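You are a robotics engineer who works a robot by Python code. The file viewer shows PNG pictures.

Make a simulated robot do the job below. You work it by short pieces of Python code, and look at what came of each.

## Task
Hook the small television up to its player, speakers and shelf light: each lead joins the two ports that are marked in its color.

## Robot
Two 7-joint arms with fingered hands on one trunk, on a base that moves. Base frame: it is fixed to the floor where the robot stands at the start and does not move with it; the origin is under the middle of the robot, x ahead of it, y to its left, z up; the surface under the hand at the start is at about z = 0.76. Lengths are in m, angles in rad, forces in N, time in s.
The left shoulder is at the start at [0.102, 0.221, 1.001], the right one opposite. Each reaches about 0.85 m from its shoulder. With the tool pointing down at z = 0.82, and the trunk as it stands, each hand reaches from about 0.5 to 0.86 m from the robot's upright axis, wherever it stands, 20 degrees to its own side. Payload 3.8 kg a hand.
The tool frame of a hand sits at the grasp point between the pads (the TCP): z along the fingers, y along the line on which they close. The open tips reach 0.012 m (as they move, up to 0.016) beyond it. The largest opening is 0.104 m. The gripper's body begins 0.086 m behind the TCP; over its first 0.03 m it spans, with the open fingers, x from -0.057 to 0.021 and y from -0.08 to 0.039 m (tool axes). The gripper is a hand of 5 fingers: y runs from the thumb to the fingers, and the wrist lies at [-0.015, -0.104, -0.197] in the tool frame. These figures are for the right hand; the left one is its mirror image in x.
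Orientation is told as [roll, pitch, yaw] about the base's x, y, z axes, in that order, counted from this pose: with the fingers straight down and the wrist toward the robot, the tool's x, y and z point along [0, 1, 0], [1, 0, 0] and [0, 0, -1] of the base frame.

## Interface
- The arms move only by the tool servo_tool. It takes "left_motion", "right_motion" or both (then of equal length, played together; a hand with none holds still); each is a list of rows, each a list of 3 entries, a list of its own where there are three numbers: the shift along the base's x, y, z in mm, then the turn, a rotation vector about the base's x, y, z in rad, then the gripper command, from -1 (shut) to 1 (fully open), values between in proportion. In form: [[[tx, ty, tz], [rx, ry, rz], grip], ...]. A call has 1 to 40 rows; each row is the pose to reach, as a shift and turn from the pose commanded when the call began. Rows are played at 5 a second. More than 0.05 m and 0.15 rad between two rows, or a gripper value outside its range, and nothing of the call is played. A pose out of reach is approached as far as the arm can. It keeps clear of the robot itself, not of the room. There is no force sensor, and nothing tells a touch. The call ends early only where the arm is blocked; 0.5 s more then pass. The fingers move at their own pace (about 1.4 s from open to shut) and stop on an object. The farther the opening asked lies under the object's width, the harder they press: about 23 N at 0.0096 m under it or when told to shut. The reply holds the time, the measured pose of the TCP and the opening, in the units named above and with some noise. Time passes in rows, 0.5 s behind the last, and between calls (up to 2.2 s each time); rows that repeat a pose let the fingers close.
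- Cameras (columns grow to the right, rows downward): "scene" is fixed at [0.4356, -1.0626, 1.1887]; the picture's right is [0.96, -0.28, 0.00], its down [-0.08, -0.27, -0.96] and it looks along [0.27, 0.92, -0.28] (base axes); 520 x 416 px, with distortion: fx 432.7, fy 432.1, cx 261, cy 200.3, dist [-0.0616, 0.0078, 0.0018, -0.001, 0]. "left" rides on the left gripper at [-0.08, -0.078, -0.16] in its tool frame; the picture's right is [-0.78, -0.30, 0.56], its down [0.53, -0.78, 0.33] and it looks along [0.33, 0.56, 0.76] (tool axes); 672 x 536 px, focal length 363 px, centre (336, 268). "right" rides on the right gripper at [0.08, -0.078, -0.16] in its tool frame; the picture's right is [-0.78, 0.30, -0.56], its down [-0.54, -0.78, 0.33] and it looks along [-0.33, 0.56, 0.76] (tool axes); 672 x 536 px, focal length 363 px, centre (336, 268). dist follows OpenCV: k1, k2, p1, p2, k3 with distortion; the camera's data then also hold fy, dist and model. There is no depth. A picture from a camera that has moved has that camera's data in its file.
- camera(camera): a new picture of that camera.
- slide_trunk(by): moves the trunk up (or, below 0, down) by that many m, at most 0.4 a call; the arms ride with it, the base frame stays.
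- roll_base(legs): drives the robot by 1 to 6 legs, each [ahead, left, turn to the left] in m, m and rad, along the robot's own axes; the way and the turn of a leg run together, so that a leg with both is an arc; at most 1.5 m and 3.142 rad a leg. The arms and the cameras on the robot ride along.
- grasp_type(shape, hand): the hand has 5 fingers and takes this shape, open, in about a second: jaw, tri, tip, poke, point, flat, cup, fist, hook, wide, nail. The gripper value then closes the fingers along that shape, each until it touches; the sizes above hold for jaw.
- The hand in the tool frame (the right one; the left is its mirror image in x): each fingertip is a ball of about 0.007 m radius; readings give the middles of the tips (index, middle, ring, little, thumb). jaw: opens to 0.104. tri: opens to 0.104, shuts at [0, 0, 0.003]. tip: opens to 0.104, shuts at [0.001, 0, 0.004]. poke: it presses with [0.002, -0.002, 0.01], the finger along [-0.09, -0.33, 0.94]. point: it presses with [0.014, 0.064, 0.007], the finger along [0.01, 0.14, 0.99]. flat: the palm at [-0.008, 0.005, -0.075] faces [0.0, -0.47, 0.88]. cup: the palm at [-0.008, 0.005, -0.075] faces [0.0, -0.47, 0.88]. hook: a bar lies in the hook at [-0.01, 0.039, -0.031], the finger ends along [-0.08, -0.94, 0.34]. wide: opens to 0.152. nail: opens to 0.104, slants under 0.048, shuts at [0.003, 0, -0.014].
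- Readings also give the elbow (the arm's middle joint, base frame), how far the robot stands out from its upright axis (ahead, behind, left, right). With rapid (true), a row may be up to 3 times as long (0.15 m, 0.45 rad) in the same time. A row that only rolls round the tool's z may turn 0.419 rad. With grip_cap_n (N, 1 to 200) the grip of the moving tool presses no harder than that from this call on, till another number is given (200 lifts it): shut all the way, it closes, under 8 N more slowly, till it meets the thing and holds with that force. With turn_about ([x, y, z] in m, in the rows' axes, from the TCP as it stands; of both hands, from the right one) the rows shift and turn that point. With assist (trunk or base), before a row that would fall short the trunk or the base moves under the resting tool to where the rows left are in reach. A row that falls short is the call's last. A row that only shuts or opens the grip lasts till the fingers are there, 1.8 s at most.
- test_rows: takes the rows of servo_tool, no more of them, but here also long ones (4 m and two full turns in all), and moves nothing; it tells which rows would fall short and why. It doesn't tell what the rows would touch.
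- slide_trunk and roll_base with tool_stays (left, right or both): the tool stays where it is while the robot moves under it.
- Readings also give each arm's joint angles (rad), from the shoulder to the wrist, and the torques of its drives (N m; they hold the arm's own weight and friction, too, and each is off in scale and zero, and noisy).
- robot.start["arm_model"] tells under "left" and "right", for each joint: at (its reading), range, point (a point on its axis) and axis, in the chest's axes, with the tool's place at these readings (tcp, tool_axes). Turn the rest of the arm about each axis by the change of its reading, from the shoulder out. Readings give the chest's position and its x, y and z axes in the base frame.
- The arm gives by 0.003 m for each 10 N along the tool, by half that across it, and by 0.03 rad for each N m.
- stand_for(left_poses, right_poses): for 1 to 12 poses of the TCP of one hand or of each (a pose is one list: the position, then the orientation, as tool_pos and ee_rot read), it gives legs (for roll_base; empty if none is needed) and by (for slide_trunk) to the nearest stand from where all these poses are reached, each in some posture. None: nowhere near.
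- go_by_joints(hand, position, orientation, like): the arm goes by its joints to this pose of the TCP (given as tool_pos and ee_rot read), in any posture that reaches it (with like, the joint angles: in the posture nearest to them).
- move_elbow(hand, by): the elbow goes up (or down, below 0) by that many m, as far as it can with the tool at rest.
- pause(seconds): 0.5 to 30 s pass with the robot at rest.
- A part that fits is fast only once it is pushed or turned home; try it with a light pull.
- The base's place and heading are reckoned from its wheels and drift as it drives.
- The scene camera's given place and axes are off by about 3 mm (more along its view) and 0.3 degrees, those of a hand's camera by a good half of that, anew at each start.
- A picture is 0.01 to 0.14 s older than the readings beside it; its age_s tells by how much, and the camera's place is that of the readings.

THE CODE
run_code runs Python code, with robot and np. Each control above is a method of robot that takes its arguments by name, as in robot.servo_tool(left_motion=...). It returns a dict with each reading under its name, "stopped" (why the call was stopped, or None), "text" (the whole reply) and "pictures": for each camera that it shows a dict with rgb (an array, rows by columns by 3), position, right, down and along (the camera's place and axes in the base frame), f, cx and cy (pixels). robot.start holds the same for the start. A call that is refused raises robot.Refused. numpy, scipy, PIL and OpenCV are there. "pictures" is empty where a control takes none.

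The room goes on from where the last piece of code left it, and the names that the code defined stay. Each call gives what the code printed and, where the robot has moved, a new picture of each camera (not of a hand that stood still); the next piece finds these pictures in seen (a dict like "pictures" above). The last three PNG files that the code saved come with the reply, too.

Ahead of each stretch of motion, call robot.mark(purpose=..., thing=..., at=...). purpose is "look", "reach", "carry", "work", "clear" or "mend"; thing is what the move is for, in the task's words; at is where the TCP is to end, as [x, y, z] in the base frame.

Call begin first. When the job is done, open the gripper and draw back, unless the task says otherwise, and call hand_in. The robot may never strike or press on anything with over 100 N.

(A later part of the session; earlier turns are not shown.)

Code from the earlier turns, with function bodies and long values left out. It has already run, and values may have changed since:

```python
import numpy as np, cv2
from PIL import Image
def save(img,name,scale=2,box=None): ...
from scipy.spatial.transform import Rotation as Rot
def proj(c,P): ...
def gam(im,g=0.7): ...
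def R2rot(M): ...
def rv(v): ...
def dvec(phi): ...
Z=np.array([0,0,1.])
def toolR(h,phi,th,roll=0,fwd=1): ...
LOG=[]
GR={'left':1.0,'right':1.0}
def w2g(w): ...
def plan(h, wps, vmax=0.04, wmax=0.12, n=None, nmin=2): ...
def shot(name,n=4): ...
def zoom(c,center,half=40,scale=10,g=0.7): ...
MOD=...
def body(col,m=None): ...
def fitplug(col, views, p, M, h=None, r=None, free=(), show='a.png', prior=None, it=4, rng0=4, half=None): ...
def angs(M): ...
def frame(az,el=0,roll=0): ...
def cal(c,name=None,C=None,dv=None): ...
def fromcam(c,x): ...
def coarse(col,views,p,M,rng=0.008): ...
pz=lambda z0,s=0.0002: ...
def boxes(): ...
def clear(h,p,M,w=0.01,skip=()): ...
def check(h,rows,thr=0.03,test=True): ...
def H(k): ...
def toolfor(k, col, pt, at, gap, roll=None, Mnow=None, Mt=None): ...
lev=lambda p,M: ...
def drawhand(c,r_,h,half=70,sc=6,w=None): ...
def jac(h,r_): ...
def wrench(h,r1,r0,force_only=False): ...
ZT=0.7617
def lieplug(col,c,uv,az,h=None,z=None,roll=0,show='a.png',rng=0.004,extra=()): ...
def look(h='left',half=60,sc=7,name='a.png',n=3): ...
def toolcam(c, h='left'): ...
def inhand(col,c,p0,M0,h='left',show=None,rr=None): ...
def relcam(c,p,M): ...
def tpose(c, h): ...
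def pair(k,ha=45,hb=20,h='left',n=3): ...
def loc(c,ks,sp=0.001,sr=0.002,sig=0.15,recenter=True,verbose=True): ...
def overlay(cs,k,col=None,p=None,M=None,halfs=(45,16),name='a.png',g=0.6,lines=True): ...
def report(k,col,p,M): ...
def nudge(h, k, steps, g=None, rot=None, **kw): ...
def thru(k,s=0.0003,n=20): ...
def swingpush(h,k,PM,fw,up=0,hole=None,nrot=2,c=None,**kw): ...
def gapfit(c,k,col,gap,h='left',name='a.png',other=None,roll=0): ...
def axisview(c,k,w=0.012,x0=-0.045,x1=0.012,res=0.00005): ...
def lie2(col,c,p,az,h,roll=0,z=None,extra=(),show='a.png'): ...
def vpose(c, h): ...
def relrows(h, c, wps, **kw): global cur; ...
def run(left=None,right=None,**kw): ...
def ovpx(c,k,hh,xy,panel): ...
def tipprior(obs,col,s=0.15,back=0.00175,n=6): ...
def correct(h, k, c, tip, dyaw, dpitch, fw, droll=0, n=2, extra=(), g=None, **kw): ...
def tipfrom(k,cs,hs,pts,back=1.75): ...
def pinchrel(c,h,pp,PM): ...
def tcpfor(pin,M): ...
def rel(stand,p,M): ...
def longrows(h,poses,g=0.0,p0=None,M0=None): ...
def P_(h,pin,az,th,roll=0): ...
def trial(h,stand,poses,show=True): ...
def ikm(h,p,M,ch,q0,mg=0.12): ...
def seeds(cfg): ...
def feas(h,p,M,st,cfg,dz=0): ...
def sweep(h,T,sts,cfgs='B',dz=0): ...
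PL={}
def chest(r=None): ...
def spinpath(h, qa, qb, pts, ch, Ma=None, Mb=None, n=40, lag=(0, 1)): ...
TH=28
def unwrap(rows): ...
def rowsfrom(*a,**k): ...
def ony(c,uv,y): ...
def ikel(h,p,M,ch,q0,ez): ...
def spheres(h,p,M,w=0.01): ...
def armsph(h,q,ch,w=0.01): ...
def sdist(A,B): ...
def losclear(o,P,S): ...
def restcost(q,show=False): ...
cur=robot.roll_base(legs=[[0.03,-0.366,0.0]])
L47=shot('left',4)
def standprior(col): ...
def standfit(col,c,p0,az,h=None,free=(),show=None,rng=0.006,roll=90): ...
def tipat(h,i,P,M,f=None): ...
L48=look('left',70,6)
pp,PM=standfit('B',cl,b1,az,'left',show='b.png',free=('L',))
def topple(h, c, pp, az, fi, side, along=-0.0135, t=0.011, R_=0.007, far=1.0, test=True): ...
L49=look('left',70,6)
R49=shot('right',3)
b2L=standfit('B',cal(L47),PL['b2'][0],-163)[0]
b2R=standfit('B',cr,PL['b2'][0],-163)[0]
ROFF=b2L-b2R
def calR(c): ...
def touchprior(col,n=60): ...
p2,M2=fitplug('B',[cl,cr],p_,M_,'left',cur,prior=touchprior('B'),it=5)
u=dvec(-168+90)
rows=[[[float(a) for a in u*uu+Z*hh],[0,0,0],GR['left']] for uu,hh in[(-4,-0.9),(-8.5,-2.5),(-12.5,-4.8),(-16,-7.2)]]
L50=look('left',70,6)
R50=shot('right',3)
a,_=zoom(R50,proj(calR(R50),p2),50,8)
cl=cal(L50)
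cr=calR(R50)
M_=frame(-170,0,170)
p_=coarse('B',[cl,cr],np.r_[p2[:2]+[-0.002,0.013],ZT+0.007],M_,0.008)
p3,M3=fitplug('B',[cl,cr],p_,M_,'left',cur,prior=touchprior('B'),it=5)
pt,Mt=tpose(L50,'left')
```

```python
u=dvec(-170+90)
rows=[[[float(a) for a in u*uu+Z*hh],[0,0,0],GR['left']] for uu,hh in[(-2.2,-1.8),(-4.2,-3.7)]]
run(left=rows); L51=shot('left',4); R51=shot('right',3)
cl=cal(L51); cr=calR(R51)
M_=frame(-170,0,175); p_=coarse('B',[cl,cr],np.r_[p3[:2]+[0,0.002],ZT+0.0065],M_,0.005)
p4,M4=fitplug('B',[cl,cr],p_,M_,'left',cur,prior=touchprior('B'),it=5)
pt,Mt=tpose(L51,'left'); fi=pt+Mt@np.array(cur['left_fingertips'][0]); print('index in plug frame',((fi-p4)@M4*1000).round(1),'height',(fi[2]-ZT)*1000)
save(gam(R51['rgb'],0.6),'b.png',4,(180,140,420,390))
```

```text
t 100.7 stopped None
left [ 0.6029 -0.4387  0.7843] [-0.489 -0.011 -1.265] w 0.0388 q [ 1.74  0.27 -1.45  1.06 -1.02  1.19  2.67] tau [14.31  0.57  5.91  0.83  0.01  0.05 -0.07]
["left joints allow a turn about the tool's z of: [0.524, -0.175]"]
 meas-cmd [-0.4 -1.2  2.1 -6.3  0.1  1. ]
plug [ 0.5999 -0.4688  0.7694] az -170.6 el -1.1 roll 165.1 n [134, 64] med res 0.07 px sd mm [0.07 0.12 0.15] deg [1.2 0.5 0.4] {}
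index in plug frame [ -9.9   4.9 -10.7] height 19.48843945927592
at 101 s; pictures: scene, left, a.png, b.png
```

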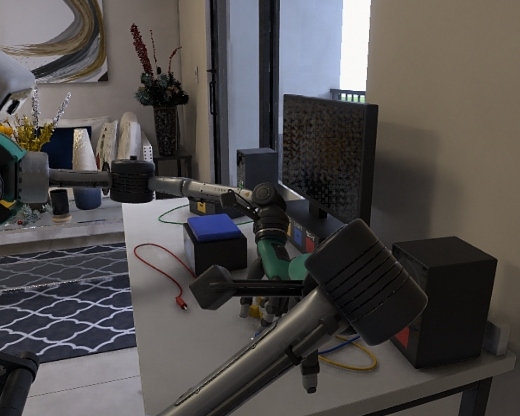

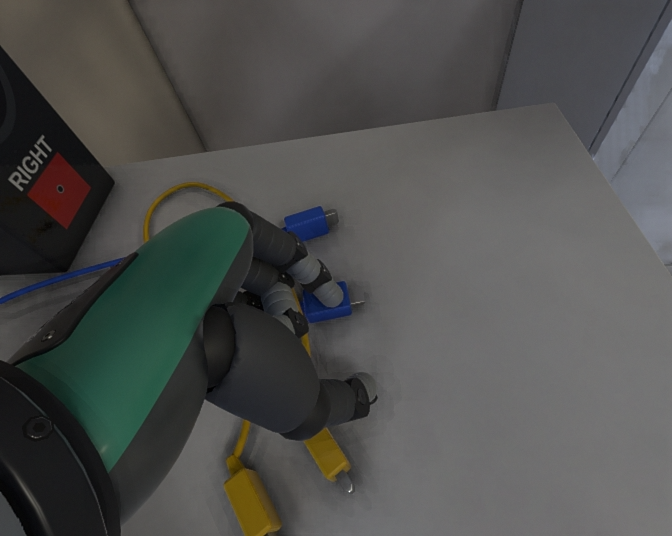

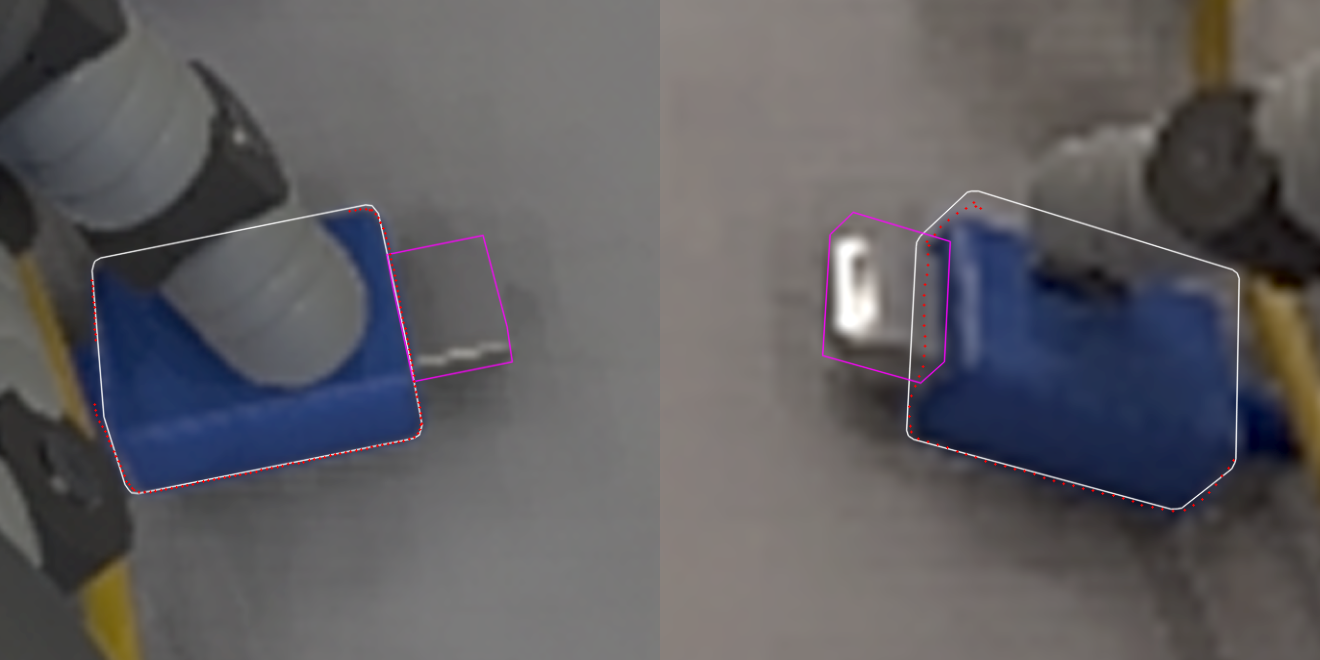

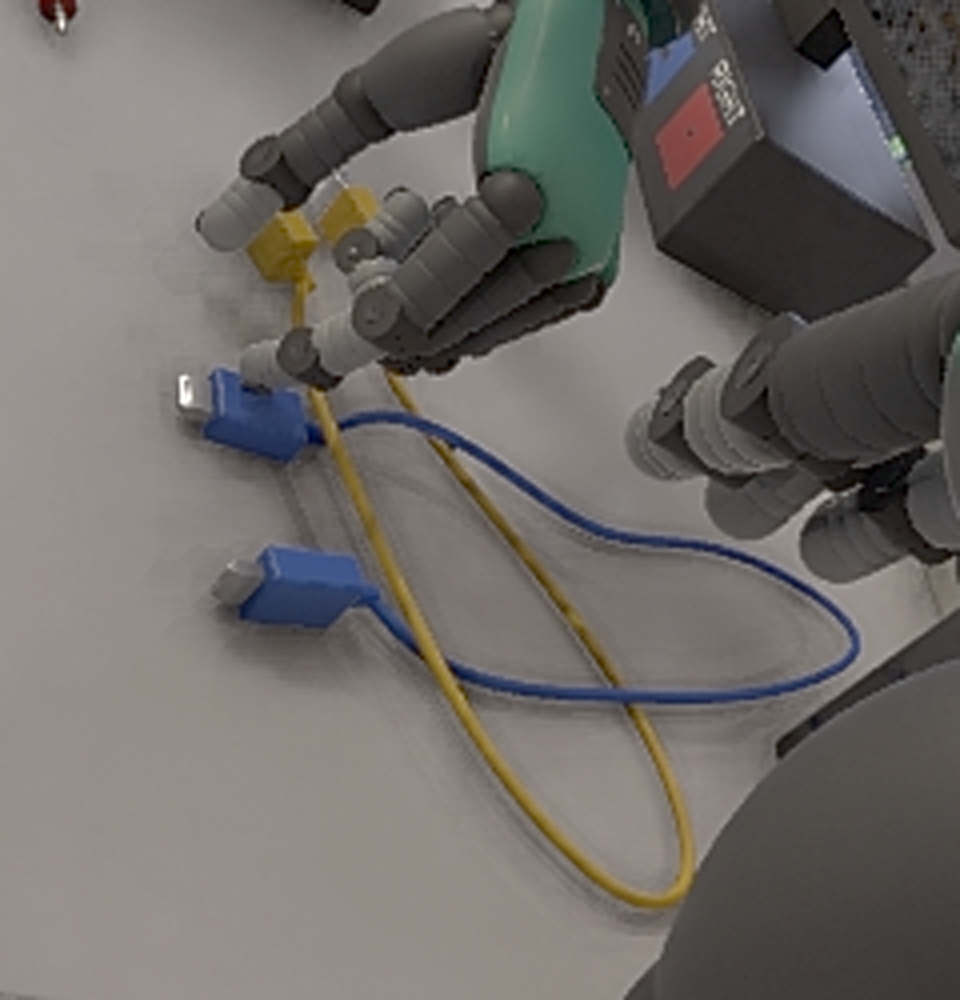

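```python
print(wrench('left',cur,L50['cur'],True))
def flatprior(roll,z=None,sz=0.0003):
    return lambda p,M:np.r_[[M[2,0]/0.02]*60,[((angs(M)[2]-roll+180)%360-180)/1.0]*60,[] if z is None else [(p[2]-z)/sz]*60]
for c in (L50,L51):
    fitplug('B',[cal(c)],np.r_[p4[:2],ZT+0.0055],frame(-170,0,179.9),'left',c['cur'],prior=flatprior(180,ZT+0.0055),free=('L','w'),it=5,show='a.png')
fitplug('B',[cal(L51),calR(R51)],np.r_[p4[:2],ZT+0.0055],frame(-170,0,179.9),'left',cur,prior=flatprior(180),free=('L','w','t'),it=5,show='b.png')
fitplug('B',[cal(L49)],p2,M2,'left',L49['cur'],prior=touchprior('B'),free=('L','t'),it=5,show=None)
fitplug('B',[cal(L48)],pp,PM,'left',L48['cur'],prior=flatprior(90,ZT+0.0095),free=('L','w'),it=5,show=None)
```

```text
[ 0.2405 -1.6666  3.538 ]
plug [ 0.5996 -0.4721  0.7672] az -170.9 el 0.1 roll 180.0 n [136] med res 0.02 px sd mm [0.06 0.11 0.06] deg [0.2 0.2 0.3] {'L': np.float64(0.0274), 'w': np.float64(0.0187)}
plug [ 0.5998 -0.4691  0.7672] az -171.1 el 0.1 roll 180.0 n [132] med res 0.02 px sd mm [0.06 0.15 0.06] deg [0.2 0.2 0.3] {'L': np.float64(0.0272), 'w': np.float64(0.0181)}
plug [ 0.5998 -0.4689  0.7681] az -171.1 el 0.1 roll -180.0 n [133, 54] med res 0.03 px sd mm [0.06 0.1  0.15] deg [0.2 0.2 0.3] {'L': np.float64(0.0271), 'w': np.float64(0.019), 't': np.float64(0.0103)}
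plug [ 0.6009 -0.4796  0.7729] az -169.8 el -1.8 roll 121.5 n [128] med res 0.05 px sd mm [0.17 0.09 0.1 ] deg [1.  0.2 1. ] {'L': np.float64(0.0273), 't': np.float64(0.0107)}
plug [ 0.6025 -0.493   0.7712] az -162.8 el -0.0 roll 90.0 n [157] med res 0.01 px sd mm [0.07 0.07 0.06] deg [0.2 0.3 0.2] {'L': np.float64(0.0271), 'w': np.float64(0.0191)}
at 101 s; pictures: a.png, b.png
```

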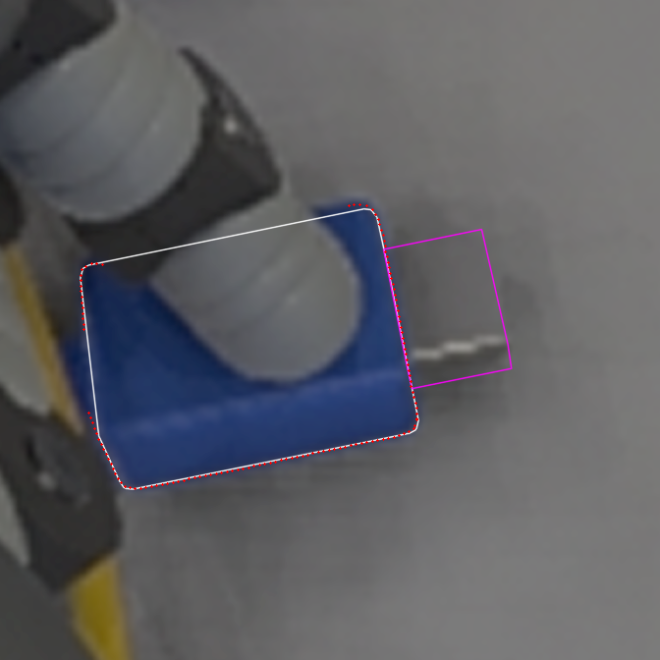

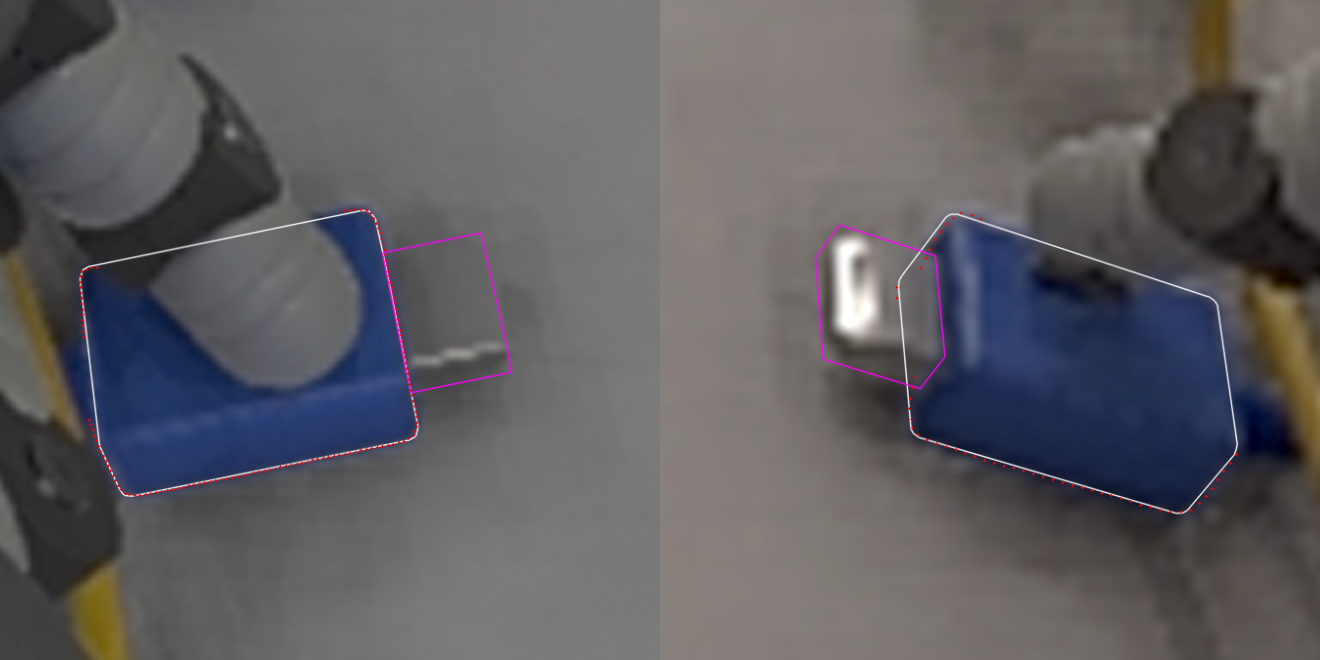

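```python
MOD['B'].update(L=0.0272,w=0.019,t=0.0106)
robot.mark(purpose='reach',thing='blue lead, first plug',at=[0.612,-0.467,0.773])
rows=[[[float(a) for a in u*uu+Z*hh],[0,0,0],GR['left']] for uu,hh in[(1.5,4),(4.5,7.5)]]
run(left=rows); L52=shot('left',4); R52=shot('right',3)
p5,M5=fitplug('B',[cal(L52),calR(R52)],np.r_[p4[:2],ZT+0.0055],frame(-171,0,175),'left',cur,prior=touchprior('B'),it=5,show='a.png')
pt,Mt=tpose(L52,'left'); fi=pt+Mt@np.array(cur['left_fingertips'][0]); print('index in plug frame',((fi-p5)@M5*1000).round(1),'height',(fi[2]-ZT)*1000)
```

```text
t 101.8 stopped None
left [ 0.6022 -0.4417  0.7889] [-0.489 -0.005 -1.268] w 0.0367 q [ 1.76  0.26 -1.45  1.06 -1.02  1.2   2.69] tau [16.84 -0.55  7.68  0.96  0.79 -0.21  0.04]
["left joints allow a turn about the tool's z of: [0.524, -0.175]"]
 meas-cmd [-1.9  0.2 -0.8 -0.6  1.9 -2. ]
plug [ 0.6008 -0.4706  0.77  ] az -165.8 el 5.2 roll 175.5 n [33, 50] med res 0.03 px sd mm [0.14 0.4  0.39] deg [2.6 0.9 1. ] {}
index in plug frame [ -7.4   1.3 -17.7] height 25.285135332159925
at 102 s; pictures: scene, left, a.png
```

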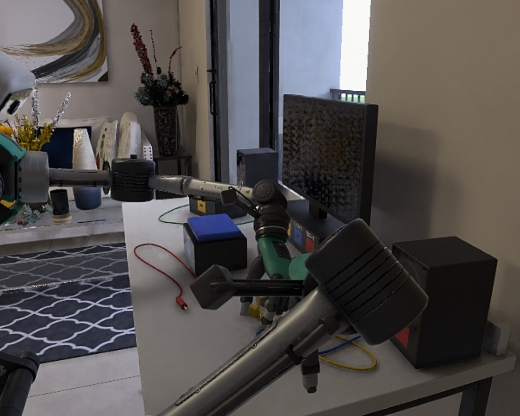

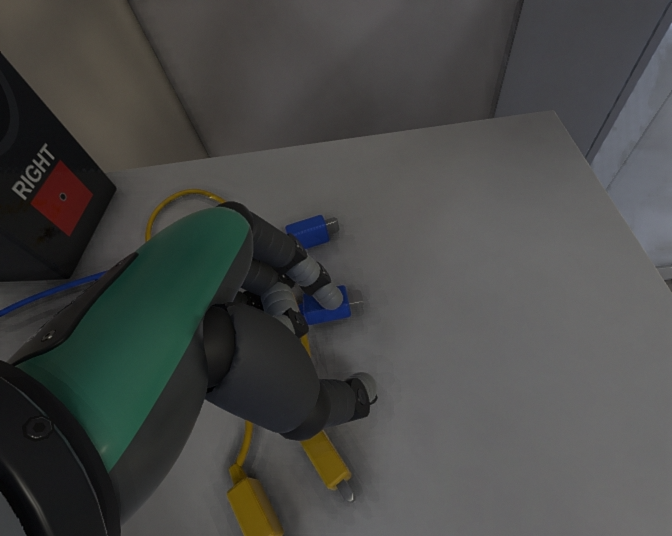

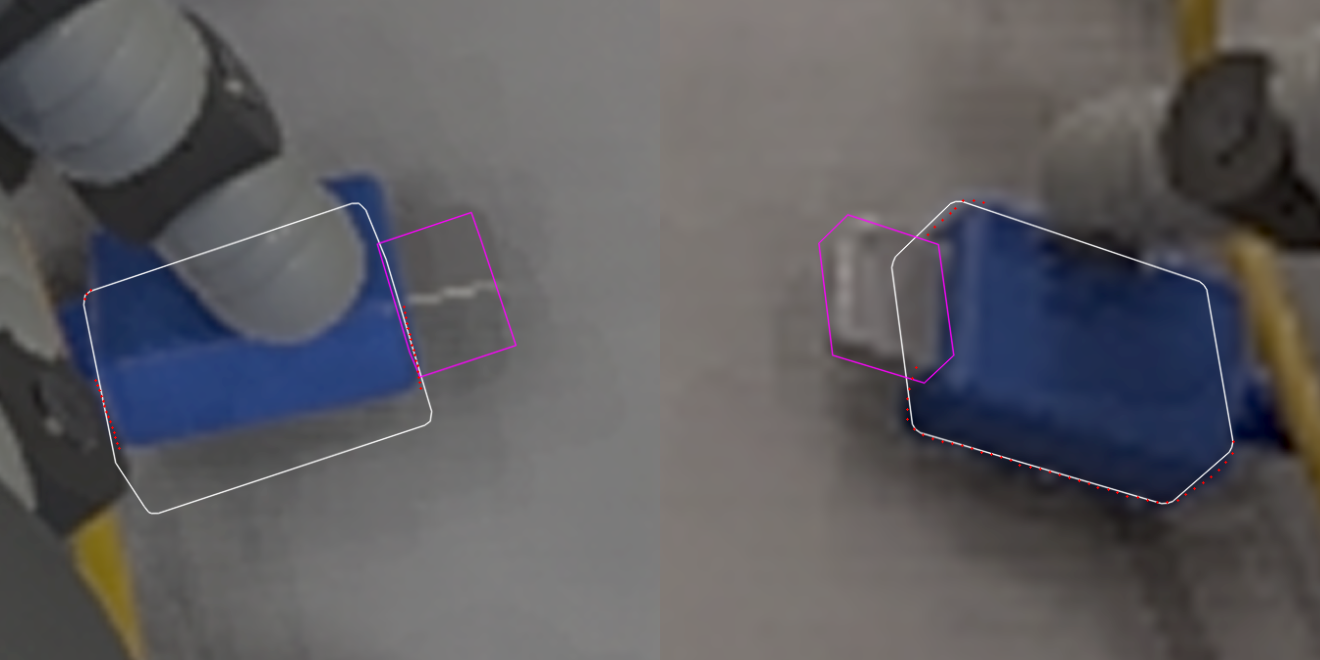

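```python
M_=frame(-171,0,160); p_=coarse('B',[cal(L52),calR(R52)],np.r_[p4[:2],ZT+0.008],M_,0.006)
p5,M5=fitplug('B',[cal(L52),calR(R52)],p_,M_,'left',cur,prior=touchprior('B'),it=5,show='a.png')
print('index in plug frame',((fi-p5)@M5*1000).round(1))
seen_=set()
for r in LOG:
    if r.get('left_shape')=='tip':
        key=round(r['left_width'],3)
        if key not in seen_: seen_.add(key); print(r['left_width'],r['left_fingertips'][0],r['left_fingertips'][4],r['left_fingertips'][1])
```

```text
plug [ 0.6006 -0.4719  0.7715] az -171.1 el 1.1 roll 146.8 n [108, 63] med res 0.05 px sd mm [0.06 0.1  0.19] deg [0.8 0.4 0.4] {}
index in plug frame [ -9.1  10.2 -12. ]
0.0281 [-0.0009, 0.0189, 0.0025] [0.0005, -0.0193, 0.0021] [0.009, -0.0035, -0.0482]
0.0268 [0.0001, 0.0198, 0.0039] [0.0, -0.0217, 0.0034] [0.0089, -0.0036, -0.047]
0.0084 [-0.0007, 0.0112, 0.0036] [0.0, -0.0103, 0.0024] [0.0097, -0.0037, -0.0542]
0.0073 [-0.0008, 0.0099, 0.004] [-0.0012, -0.0105, 0.0029] [0.0075, -0.0017, -0.0591]
0.0 [-0.0017, 0.0057, 0.0044] [0.0004, -0.0068, 0.0035] [0.008, -0.0033, -0.0471]
0.033 [-0.0005, 0.0197, 0.0033] [-0.0005, -0.0193, 0.0018] [0.009, -0.0043, -0.0479]
0.0047 [-0.0006, 0.0074, 0.0041] [-0.0027, -0.0163, 0.0038] [0.0077, -0.004, -0.0549]
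0.0163 [-0.001, 0.0112, 0.0028] [-0.0008, -0.011, 0.0021] [0.0082, -0.0036, -0.0576]
0.0166 [-0.001, 0.0112, 0.0028] [-0.0008, -0.011, 0.0021] [0.0082, -0.0036, -0.0576]
0.0065 [-0.001, 0.0066, 0.0035] [-0.0006, -0.0138, 0.0026] [0.009, -0.0039, -0.049]
0.0016 [-0.0031, 0.0013, 0.0025] [0.0011, -0.0072, 0.0006] [0.0091, -0.0036, -0.0567]
0.0258 [0.0, 0.0207, 0.0038] [0.0006, -0.0202, 0.0034] [0.0093, -0.0037, -0.0468]
0.004 [-0.0006, 0.0078, 0.0036] [0.0006, -0.0098, 0.0033] [0.0089, -0.004, -0.051]
0.0239 [-0.0003, 0.0207, 0.0039] [0.0002, -0.0208, 0.0028] [0.0092, -0.0046, -0.0482]
0.0203 [-0.0003, 0.0177, 0.005] [-0.0016, -0.0174, 0.0036] [0.0086, -0.0025, -0.0467]
0.0216 [0.0003, 0.0175, 0.0046] [-0.0014, -0.0192, 0.0028] [0.0074, -0.0039, -0.0458]
0.0377 [0.0006, 0.0261, 0.004] [-0.0003, -0.0273, 0.0026] [0.0085, -0.0048, -0.0474]
0.0388 [-0.0008, 0.028, 0.0039] [-0.0003, -0.0273, 0.0026] [0.0085, -0.0048, -0.0474]
0.0367 [0.0001, 0.0272, 0.0041] [-0.0003, -0.0273, 0.0026] [0.0085, -0.0048, -0.0474]
at 102 s; pictures: a.png
```

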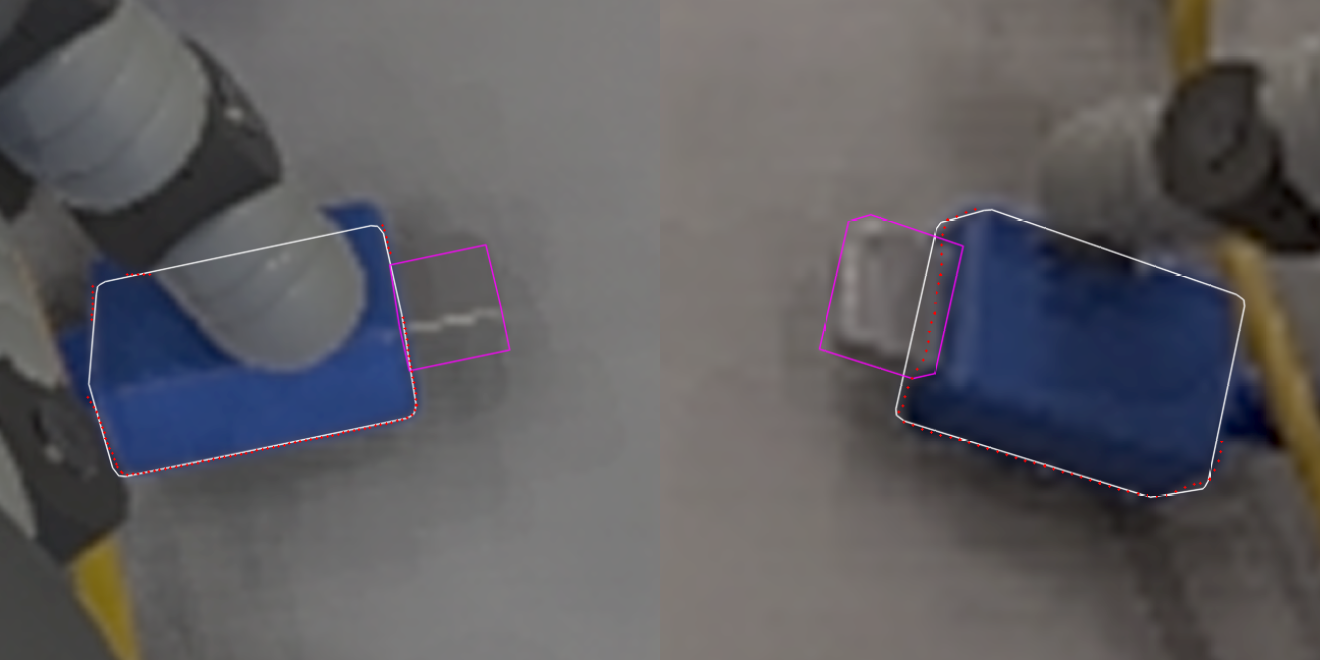

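```python
def ftip(i,w):  # fingertip middle in the tool frame at opening w
    s=(w+0.0157)/2
    return np.array([0,s-0.0005,0.004]) if i==0 else np.array([-0.0005,-s-0.0005,0.003])
flat=np.array([0.5998,-0.4691,ZT]); az=-170; d=dvec(az); u=dvec(az+90)
pt,Mt=tpose(L52,'left'); M=toolR('left',az,TH)
w0=0.002; T1=flat-0.0135*d+0.031*u+0.035*Z
tg=T1-M@ftip(4,w0); mid=pt+[0,0,0.012]+u*0.012
cur_=cur; cur=dict(cur); cur['left_tool_pos']=pt; cur['left_ee_rot']=R2rot(Mt)
rows=plan('left',[(mid,None,w2g(0.03)),(tg,M,w2g(w0))],vmax=0.013); cur=cur_
check('left',rows); print(np.round([r[0] for r in rows],1))
robot.mark(purpose='mend',thing='blue plug, which springs back on edge',at=[float(x) for x in tg])
run(left=rows); L53=look('left',70,6); R53=shot('right',3)
a,_=zoom(R53,proj(calR(R53),flat),50,8); Image.fromarray(a).save('b.png'); print(cur['left_fingertips'])
```

```text
8 rows; clearance {'table': (0.0207, 'part', 0, 'row', 0)}
['every row is in reach']
[[  0.4  -2.9   4.2]
 [  1.5  -9.2  11.2]
 [  3.5 -18.1  12. ]
 [  6.1 -27.7  11.9]
 [  9.4 -38.2  11.4]
 [ 13.3 -49.4  10.5]
 [ 16.8 -59.1   9.4]
 [ 18.8 -64.2   8.6]]
t 104.0 stopped None
left [ 0.6216 -0.5043  0.7981] [-0.485  0.005 -1.393] w 0.0 q [ 1.84 -0.31 -1.48  0.16 -0.91  1.48  2.32] tau [17.31 -1.25  2.37  0.25  0.87  0.02  0.07]
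["left joints allow a turn about the tool's z of: [0.0, 0.0]"]
 meas-cmd [-1.3  1.8 -0.2  5.1 -1.1  3.2]
[[-0.0019, 0.0027, 0.0046], [0.0087, -0.0037, -0.0472], [0.0251, -0.0074, -0.0545], [0.0359, -0.0078, -0.0614], [0.0006, -0.0096, 0.0048]]
at 104 s; pictures: scene, left, a.png, b.png
```

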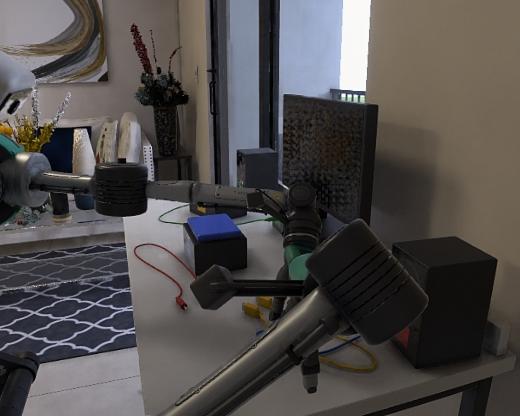

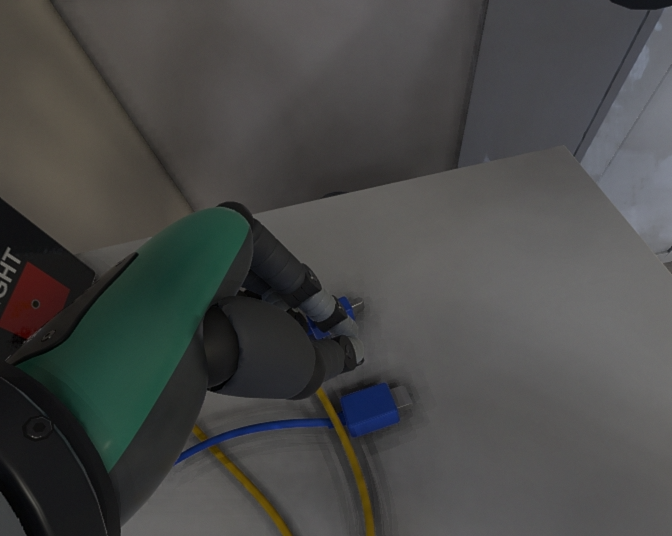

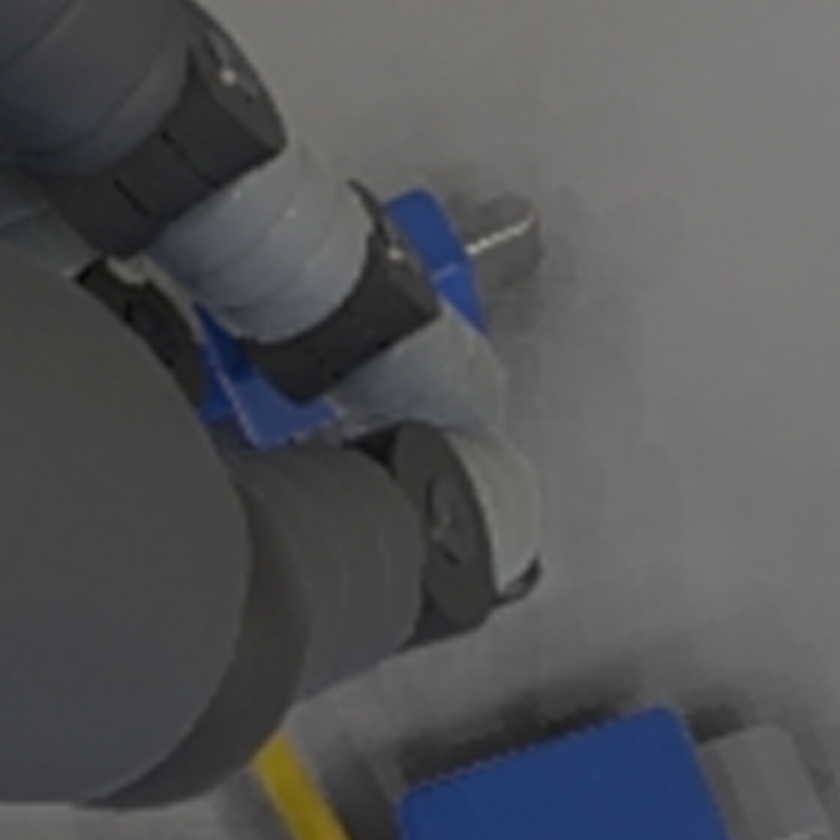

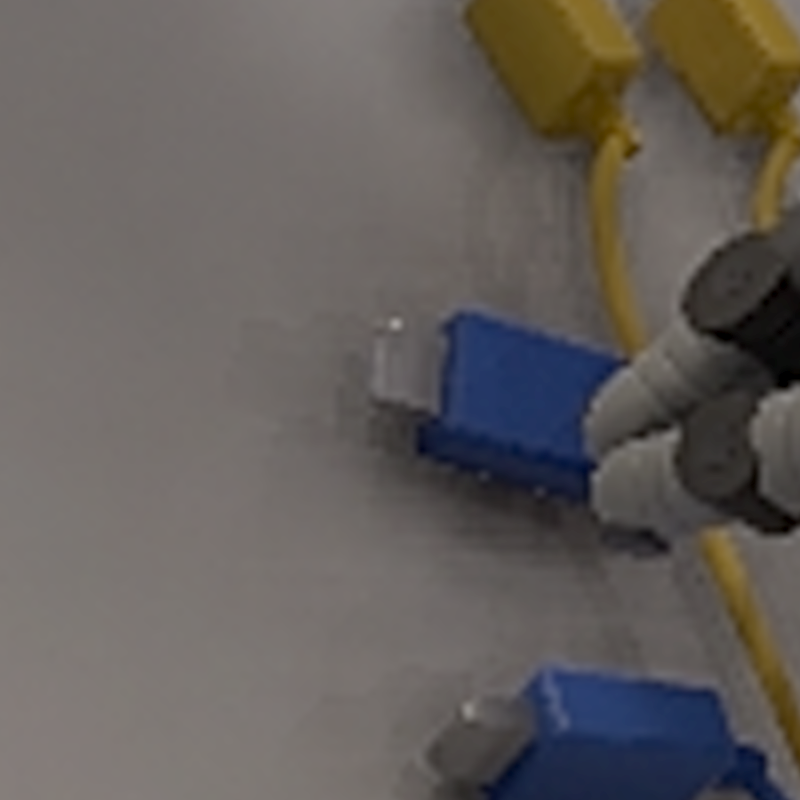

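```python
cl=cal(L53); cr=calR(R53)
for r0 in (150,160,170):
    M_=frame(-171,0,r0); p_=coarse('B',[cl],np.r_[p4[:2],ZT+0.008],M_,0.008)
    p6,M6=fitplug('B',[cl],p_,M_,'left',cur,prior=touchprior('B'),it=6,show=None)
p6,M6=fitplug('B',[cl,cr],p6,M6,'left',cur,prior=touchprior('B'),it=5,show='a.png')
def wire(col,c,p,M,half=35,sc=11):
    m=MOD[col]; im,T=zoom(c,proj(c,p-0.01*M[:,0]),half,sc,0.6)
    for x0,x1,w,t,cc in((-m['L'],0,m['w'],m['t'],(255,255,255)),(0,m['pin'],m['pw'],m['pt'],(255,0,255))):
        V=np.array([[x,y*w/2,z*t/2] for x in(x0,x1) for y in(-1,1) for z in(-1,1)]); Q=np.round(T(proj(c,p+V@M.T))*16).astype(np.int32)
        for i in range(8):
            for b in(1,2,4):
                if not i&b: 
                    for s_ in np.linspace(0,1,14): cv2.circle(im,tuple(np.round((Q[i]+(Q[i|b]-Q[i])*s_)/16).astype(int).tolist()),1,cc,-1)
    return cv2.resize(im,(800,800))
Image.fromarray(np.hstack([wire('B',cl,p6,M6,45,9),wire('B',cr,p6,M6,25,16)])).save('b.png')
```

```text
plug [ 0.6005 -0.4727  0.7702] az -171.0 el 1.5 roll 161.4 n [207] med res 0.16 px sd mm [0.05 0.09 0.55] deg [3.7 0.8 0.4] {}
plug [ 0.6008 -0.472   0.7736] az -172.4 el 9.6 roll 162.9 n [211] med res 0.10 px sd mm [0.04 0.07 0.29] deg [2.1 0.6 0.4] {}
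plug [ 0.6007 -0.4721  0.7734] az -172.4 el 9.3 roll 163.0 n [211] med res 0.10 px sd mm [0.04 0.07 0.29] deg [2.1 0.6 0.4] {}
plug [ 0.6009 -0.472   0.7738] az -172.4 el 9.6 roll 161.1 n [212, 73] med res 0.14 px sd mm [0.05 0.06 0.21] deg [1.9 0.6 0.4] {}
at 104 s; pictures: a.png, b.png
```

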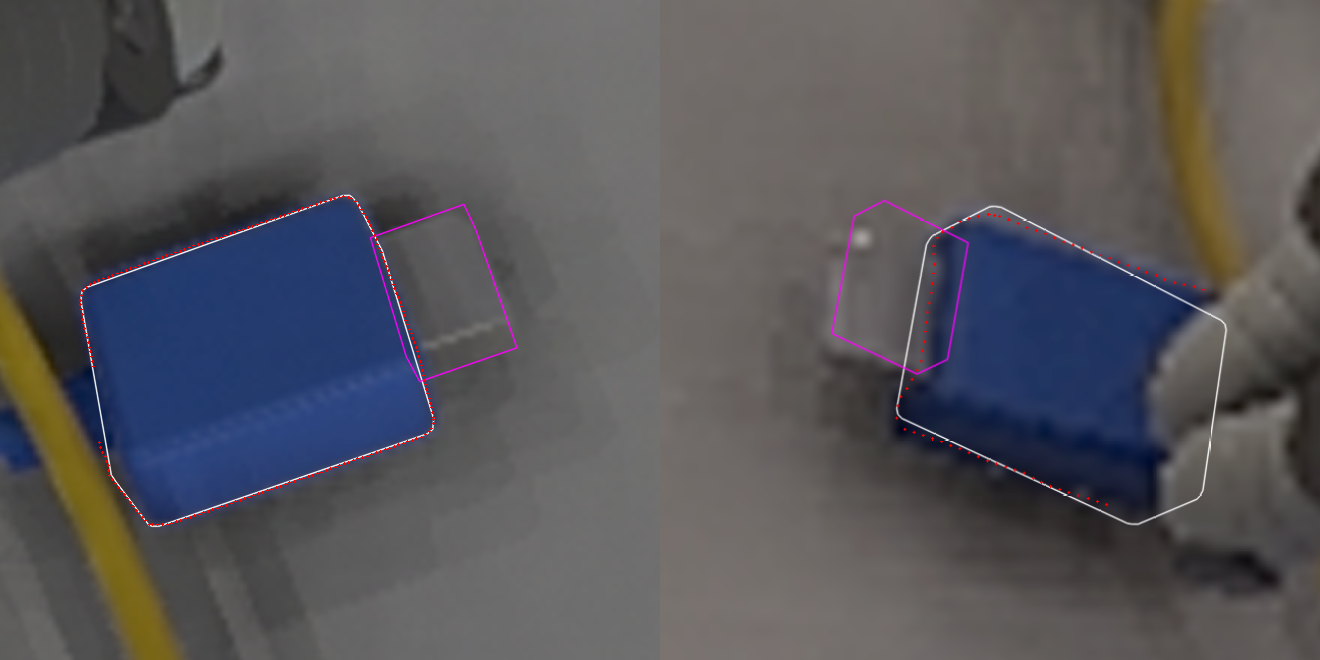

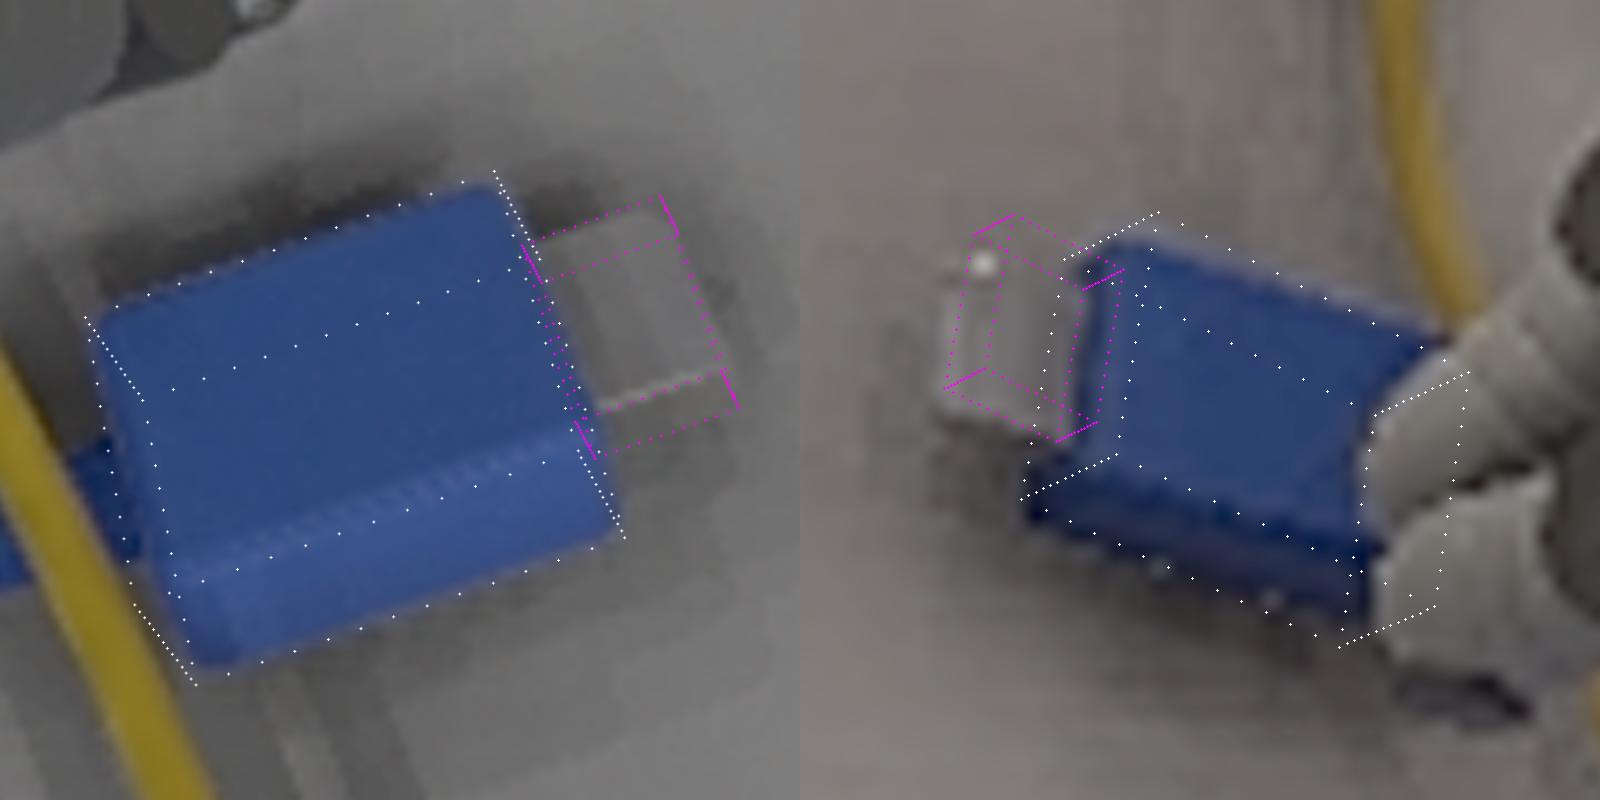

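```python
def twopose(h,base,az,th,ti,tt,side,along=-0.0135):
    # ti,tt: (u,h) in mm of index and thumb middles; u counts from the plug's flat middle towards the index
    d=dvec(az); u=dvec(az+90)*side; Pi=base+along*d+(ti[0]*u+ti[1]*Z)/1000; Pt=base+along*d+(tt[0]*u+tt[1]*Z)/1000
    w=np.linalg.norm(Pi-Pt)-0.0157; fi,ft=ftip(0,w),ftip(4,w); M0=toolR(h,az,th); a=M0@(fi-ft); b=Pi-Pt
    ang=np.arctan2(np.cross(a,b)@d,a@b); M=rv(d*ang)@M0
    return (Pi+Pt)/2-M@(fi+ft)/2,M,w,np.degrees(ang)
flat=np.array([0.6002,-0.4696,ZT]); az=-171.2
for th in(28,24,20):
    for ti in((17.5,10),(17,13)):
        p,M,w,ro=twopose('left',flat,az,th,ti,(-7.5,19.8),+1); q,e=ikm('left',p,M,chest(),np.array(cur['left_joint angles']),0.02)
        print(th,ti,round(w,4),round(ro,1),q.round(2),round(e,4),robot.test_rows(left_motion=longrows('left',[(p,M)]))['text'].split('\n')[0][:120])
```

```text
28 (17.5, 10) 0.0112 -19.0 [ 1.81 -0.28 -1.32  0.3  -1.33  1.59  2.54] 0.0162 left hand would fall short: row 1 (row 1: the arm is stretched; short by 0.033 m and 0.314 rad; the last pose is in reac
28 (17, 13) 0.0097 -13.0 [ 1.82 -0.25 -1.44  0.3  -1.14  1.54  2.47] 0.0074 left hand would fall short: row 1 (row 1: the arm is stretched; short by 0.026 m and 0.157 rad; the last pose is in reac
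24 (17.5, 10) 0.0112 -19.0 [ 1.84 -0.29 -1.46  0.3  -1.23  1.55  2.51] 0.0089 left hand would fall short: row 1 (row 1: the arm is stretched; short by 0.028 m and 0.262 rad; the last pose is in reac
24 (17, 13) 0.0097 -13.0 [ 1.86 -0.24 -1.58  0.33 -1.03  1.5   2.45] 0.0 every row is in reach
20 (17.5, 10) 0.0112 -19.0 [ 1.88 -0.3  -1.62  0.3  -1.1   1.51  2.48] 0.0013 every row is in reach
20 (17, 13) 0.0097 -13.0 [ 1.87 -0.13 -1.6   0.58 -1.06  1.4   2.53] 0.0 every row is in reach
at 104 s; pictures: scene
```

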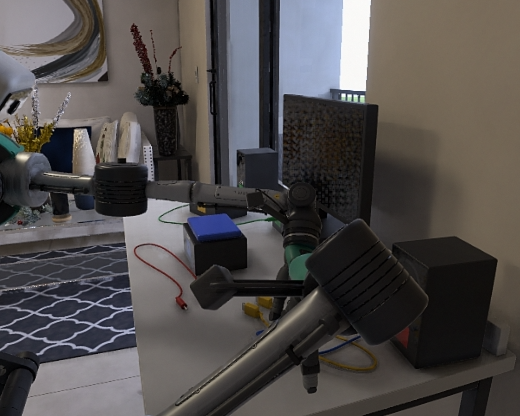

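```python
def absrows(h,c,poses):
    p0,M0=tpose(c,h); return unwrap([[[float(a) for a in (p-p0)*1000],[float(a) for a in Rot.from_matrix(M@M0.T).as_rotvec()],float(g)] for p,M,g in poses])
ps=[]
for th,ti,tt in[(26,(41,32.5),(22,34)),(23,(31,28),(9,32)),(21,(23.5,23),(-1,29.5)),(20,(20.5,18.5),(-4,25.8)),(20,(18.5,15.2),(-6,22.5)),(20,(17,12.5),(-7.5,19.8))]:
    p,M,w,ro=twopose('left',flat,az,th,ti,tt,+1); ps.append((p,M,w2g(0.0105))); print(round(w,4),round(ro,1))
rows=absrows('left',L53,ps); check('left',rows); print(np.round([r[0] for r in rows],1))
robot.mark(purpose='work',thing='blue plug, pressed flat for the pinch',at=[float(x) for x in ps[-1][0]])
run(left=rows); L54=look('left',70,6); R54=shot('right',3)
a,_=zoom(R54,proj(calR(R54),flat),40,10); Image.fromarray(a).save('b.png'); print(cur['left_fingertips'])
def tipsin(c,h,base,az,side=1):
    p,M=tpose(c,h); f=np.array(c['cur'][h+'_fingertips'])[[0,4]]; return ((p+f@M.T-base)@np.c_[dvec(az),dvec(az+90)*side,Z]*1000).round(1)
print(tipsin(L54,'left',flat,az))
```

```text
0.0034 -1.2
0.0067 -7.4
0.0096 -12.3
0.0099 -14.1
0.0099 -14.1
0.0099 -14.1
6 rows; clearance {'table': (0.0055, 'part', 6, 'row', 5)}
['every row is in reach']
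[[ -1.9   4.8  -0.4]
 [ -3.8  15.8  -3.7]
 [ -5.2  24.1  -7.5]
 [ -5.7  27.  -11.6]
 [ -6.   29.  -14.9]
 [ -6.2  30.5 -17.6]]
t 106.0 stopped None
left [ 0.6154 -0.4735  0.7799] [-0.352  0.247 -1.414] w 0.0096 q [ 1.88 -0.13 -1.6   0.57 -1.06  1.42  2.54] tau [16.28 -0.23  4.4  -0.21  0.55 -0.11  0.02]
["left joints allow a turn about the tool's z of: [0.0, -0.349]"]
 meas-cmd [-1.3  2.1 -0.8  3.7 -0.1  7.2]
[[-0.0016, 0.0118, 0.0041], [0.0087, -0.0037, -0.0472], [0.0251, -0.0074, -0.0545], [0.0368, -0.0075, -0.0618], [-0.0001, -0.0122, 0.0041]]
[[-11.9  16.2  12.9]
 [-13.3  -7.3  18.2]]
at 106 s; pictures: scene, left, a.png, b.png
```

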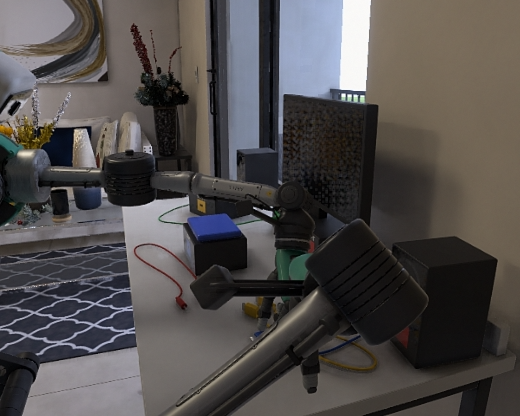

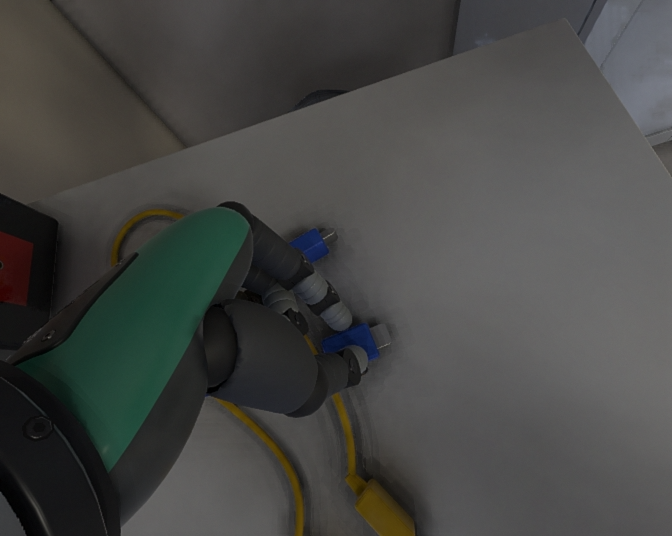

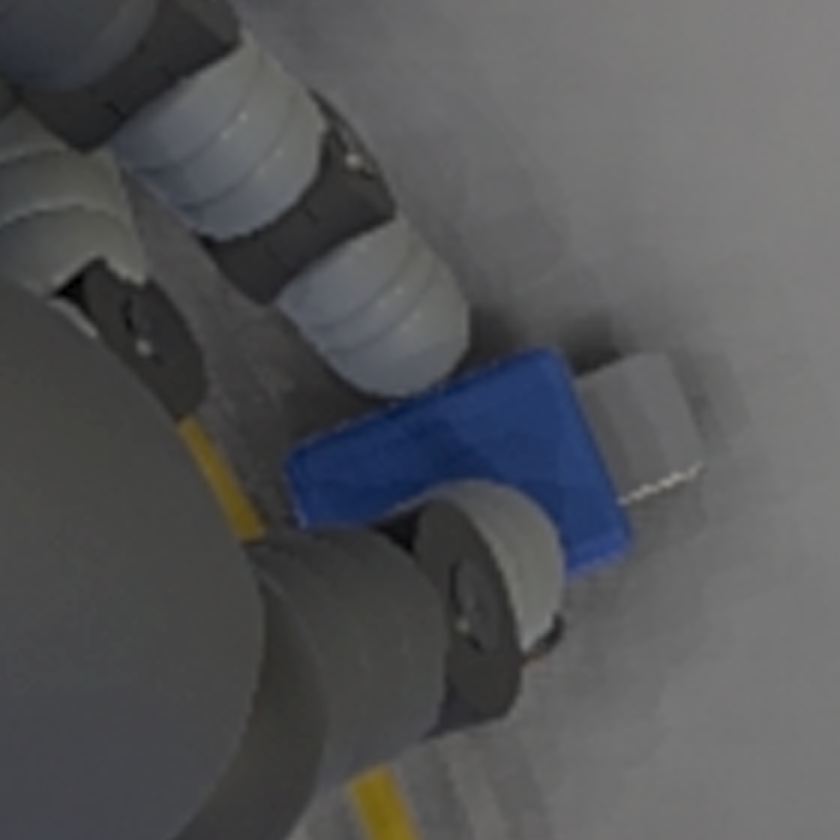

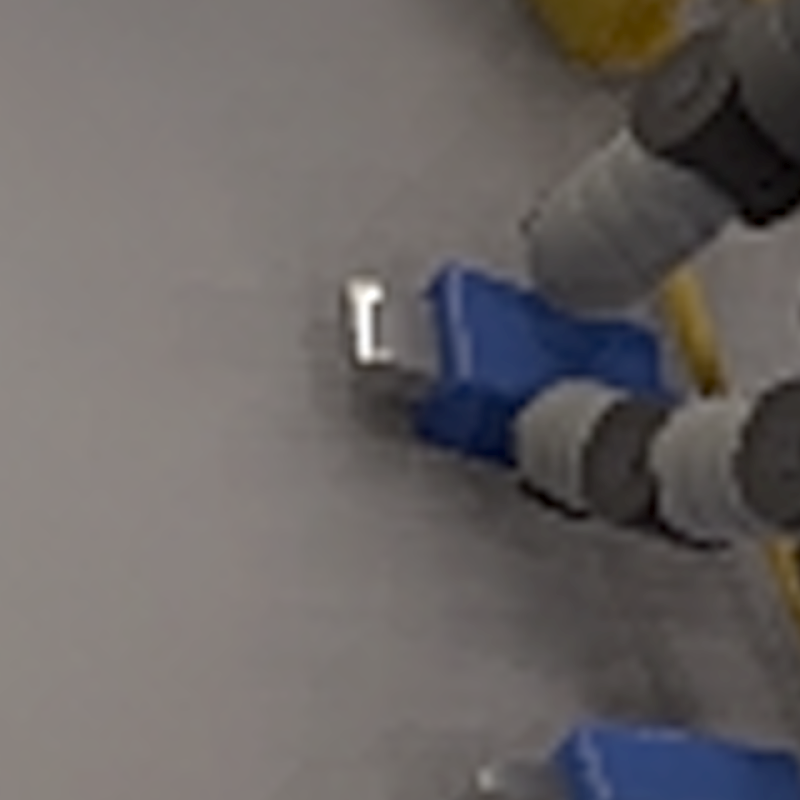

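```python
pf,Mf=fitplug('B',[cal(L54)],np.r_[flat[:2],ZT+0.0053],frame(az,0,179.9),'left',cur,prior=flatprior(180,ZT+0.0053),it=5,show='a.png')
flat=np.r_[pf[:2],ZT]; az=angs(Mf)[0]; print(tipsin(L54,'left',flat,az))
```

```text
plug [ 0.6002 -0.4685  0.767 ] az -171.6 el -0.0 roll 180.0 n [80] med res 0.01 px sd mm [0.05 0.07 0.06] deg [0.2 0.2 0.3] {}
[[-11.9  17.2  12.9]
 [-13.1  -6.2  18.2]]
at 106 s; pictures: a.png
```

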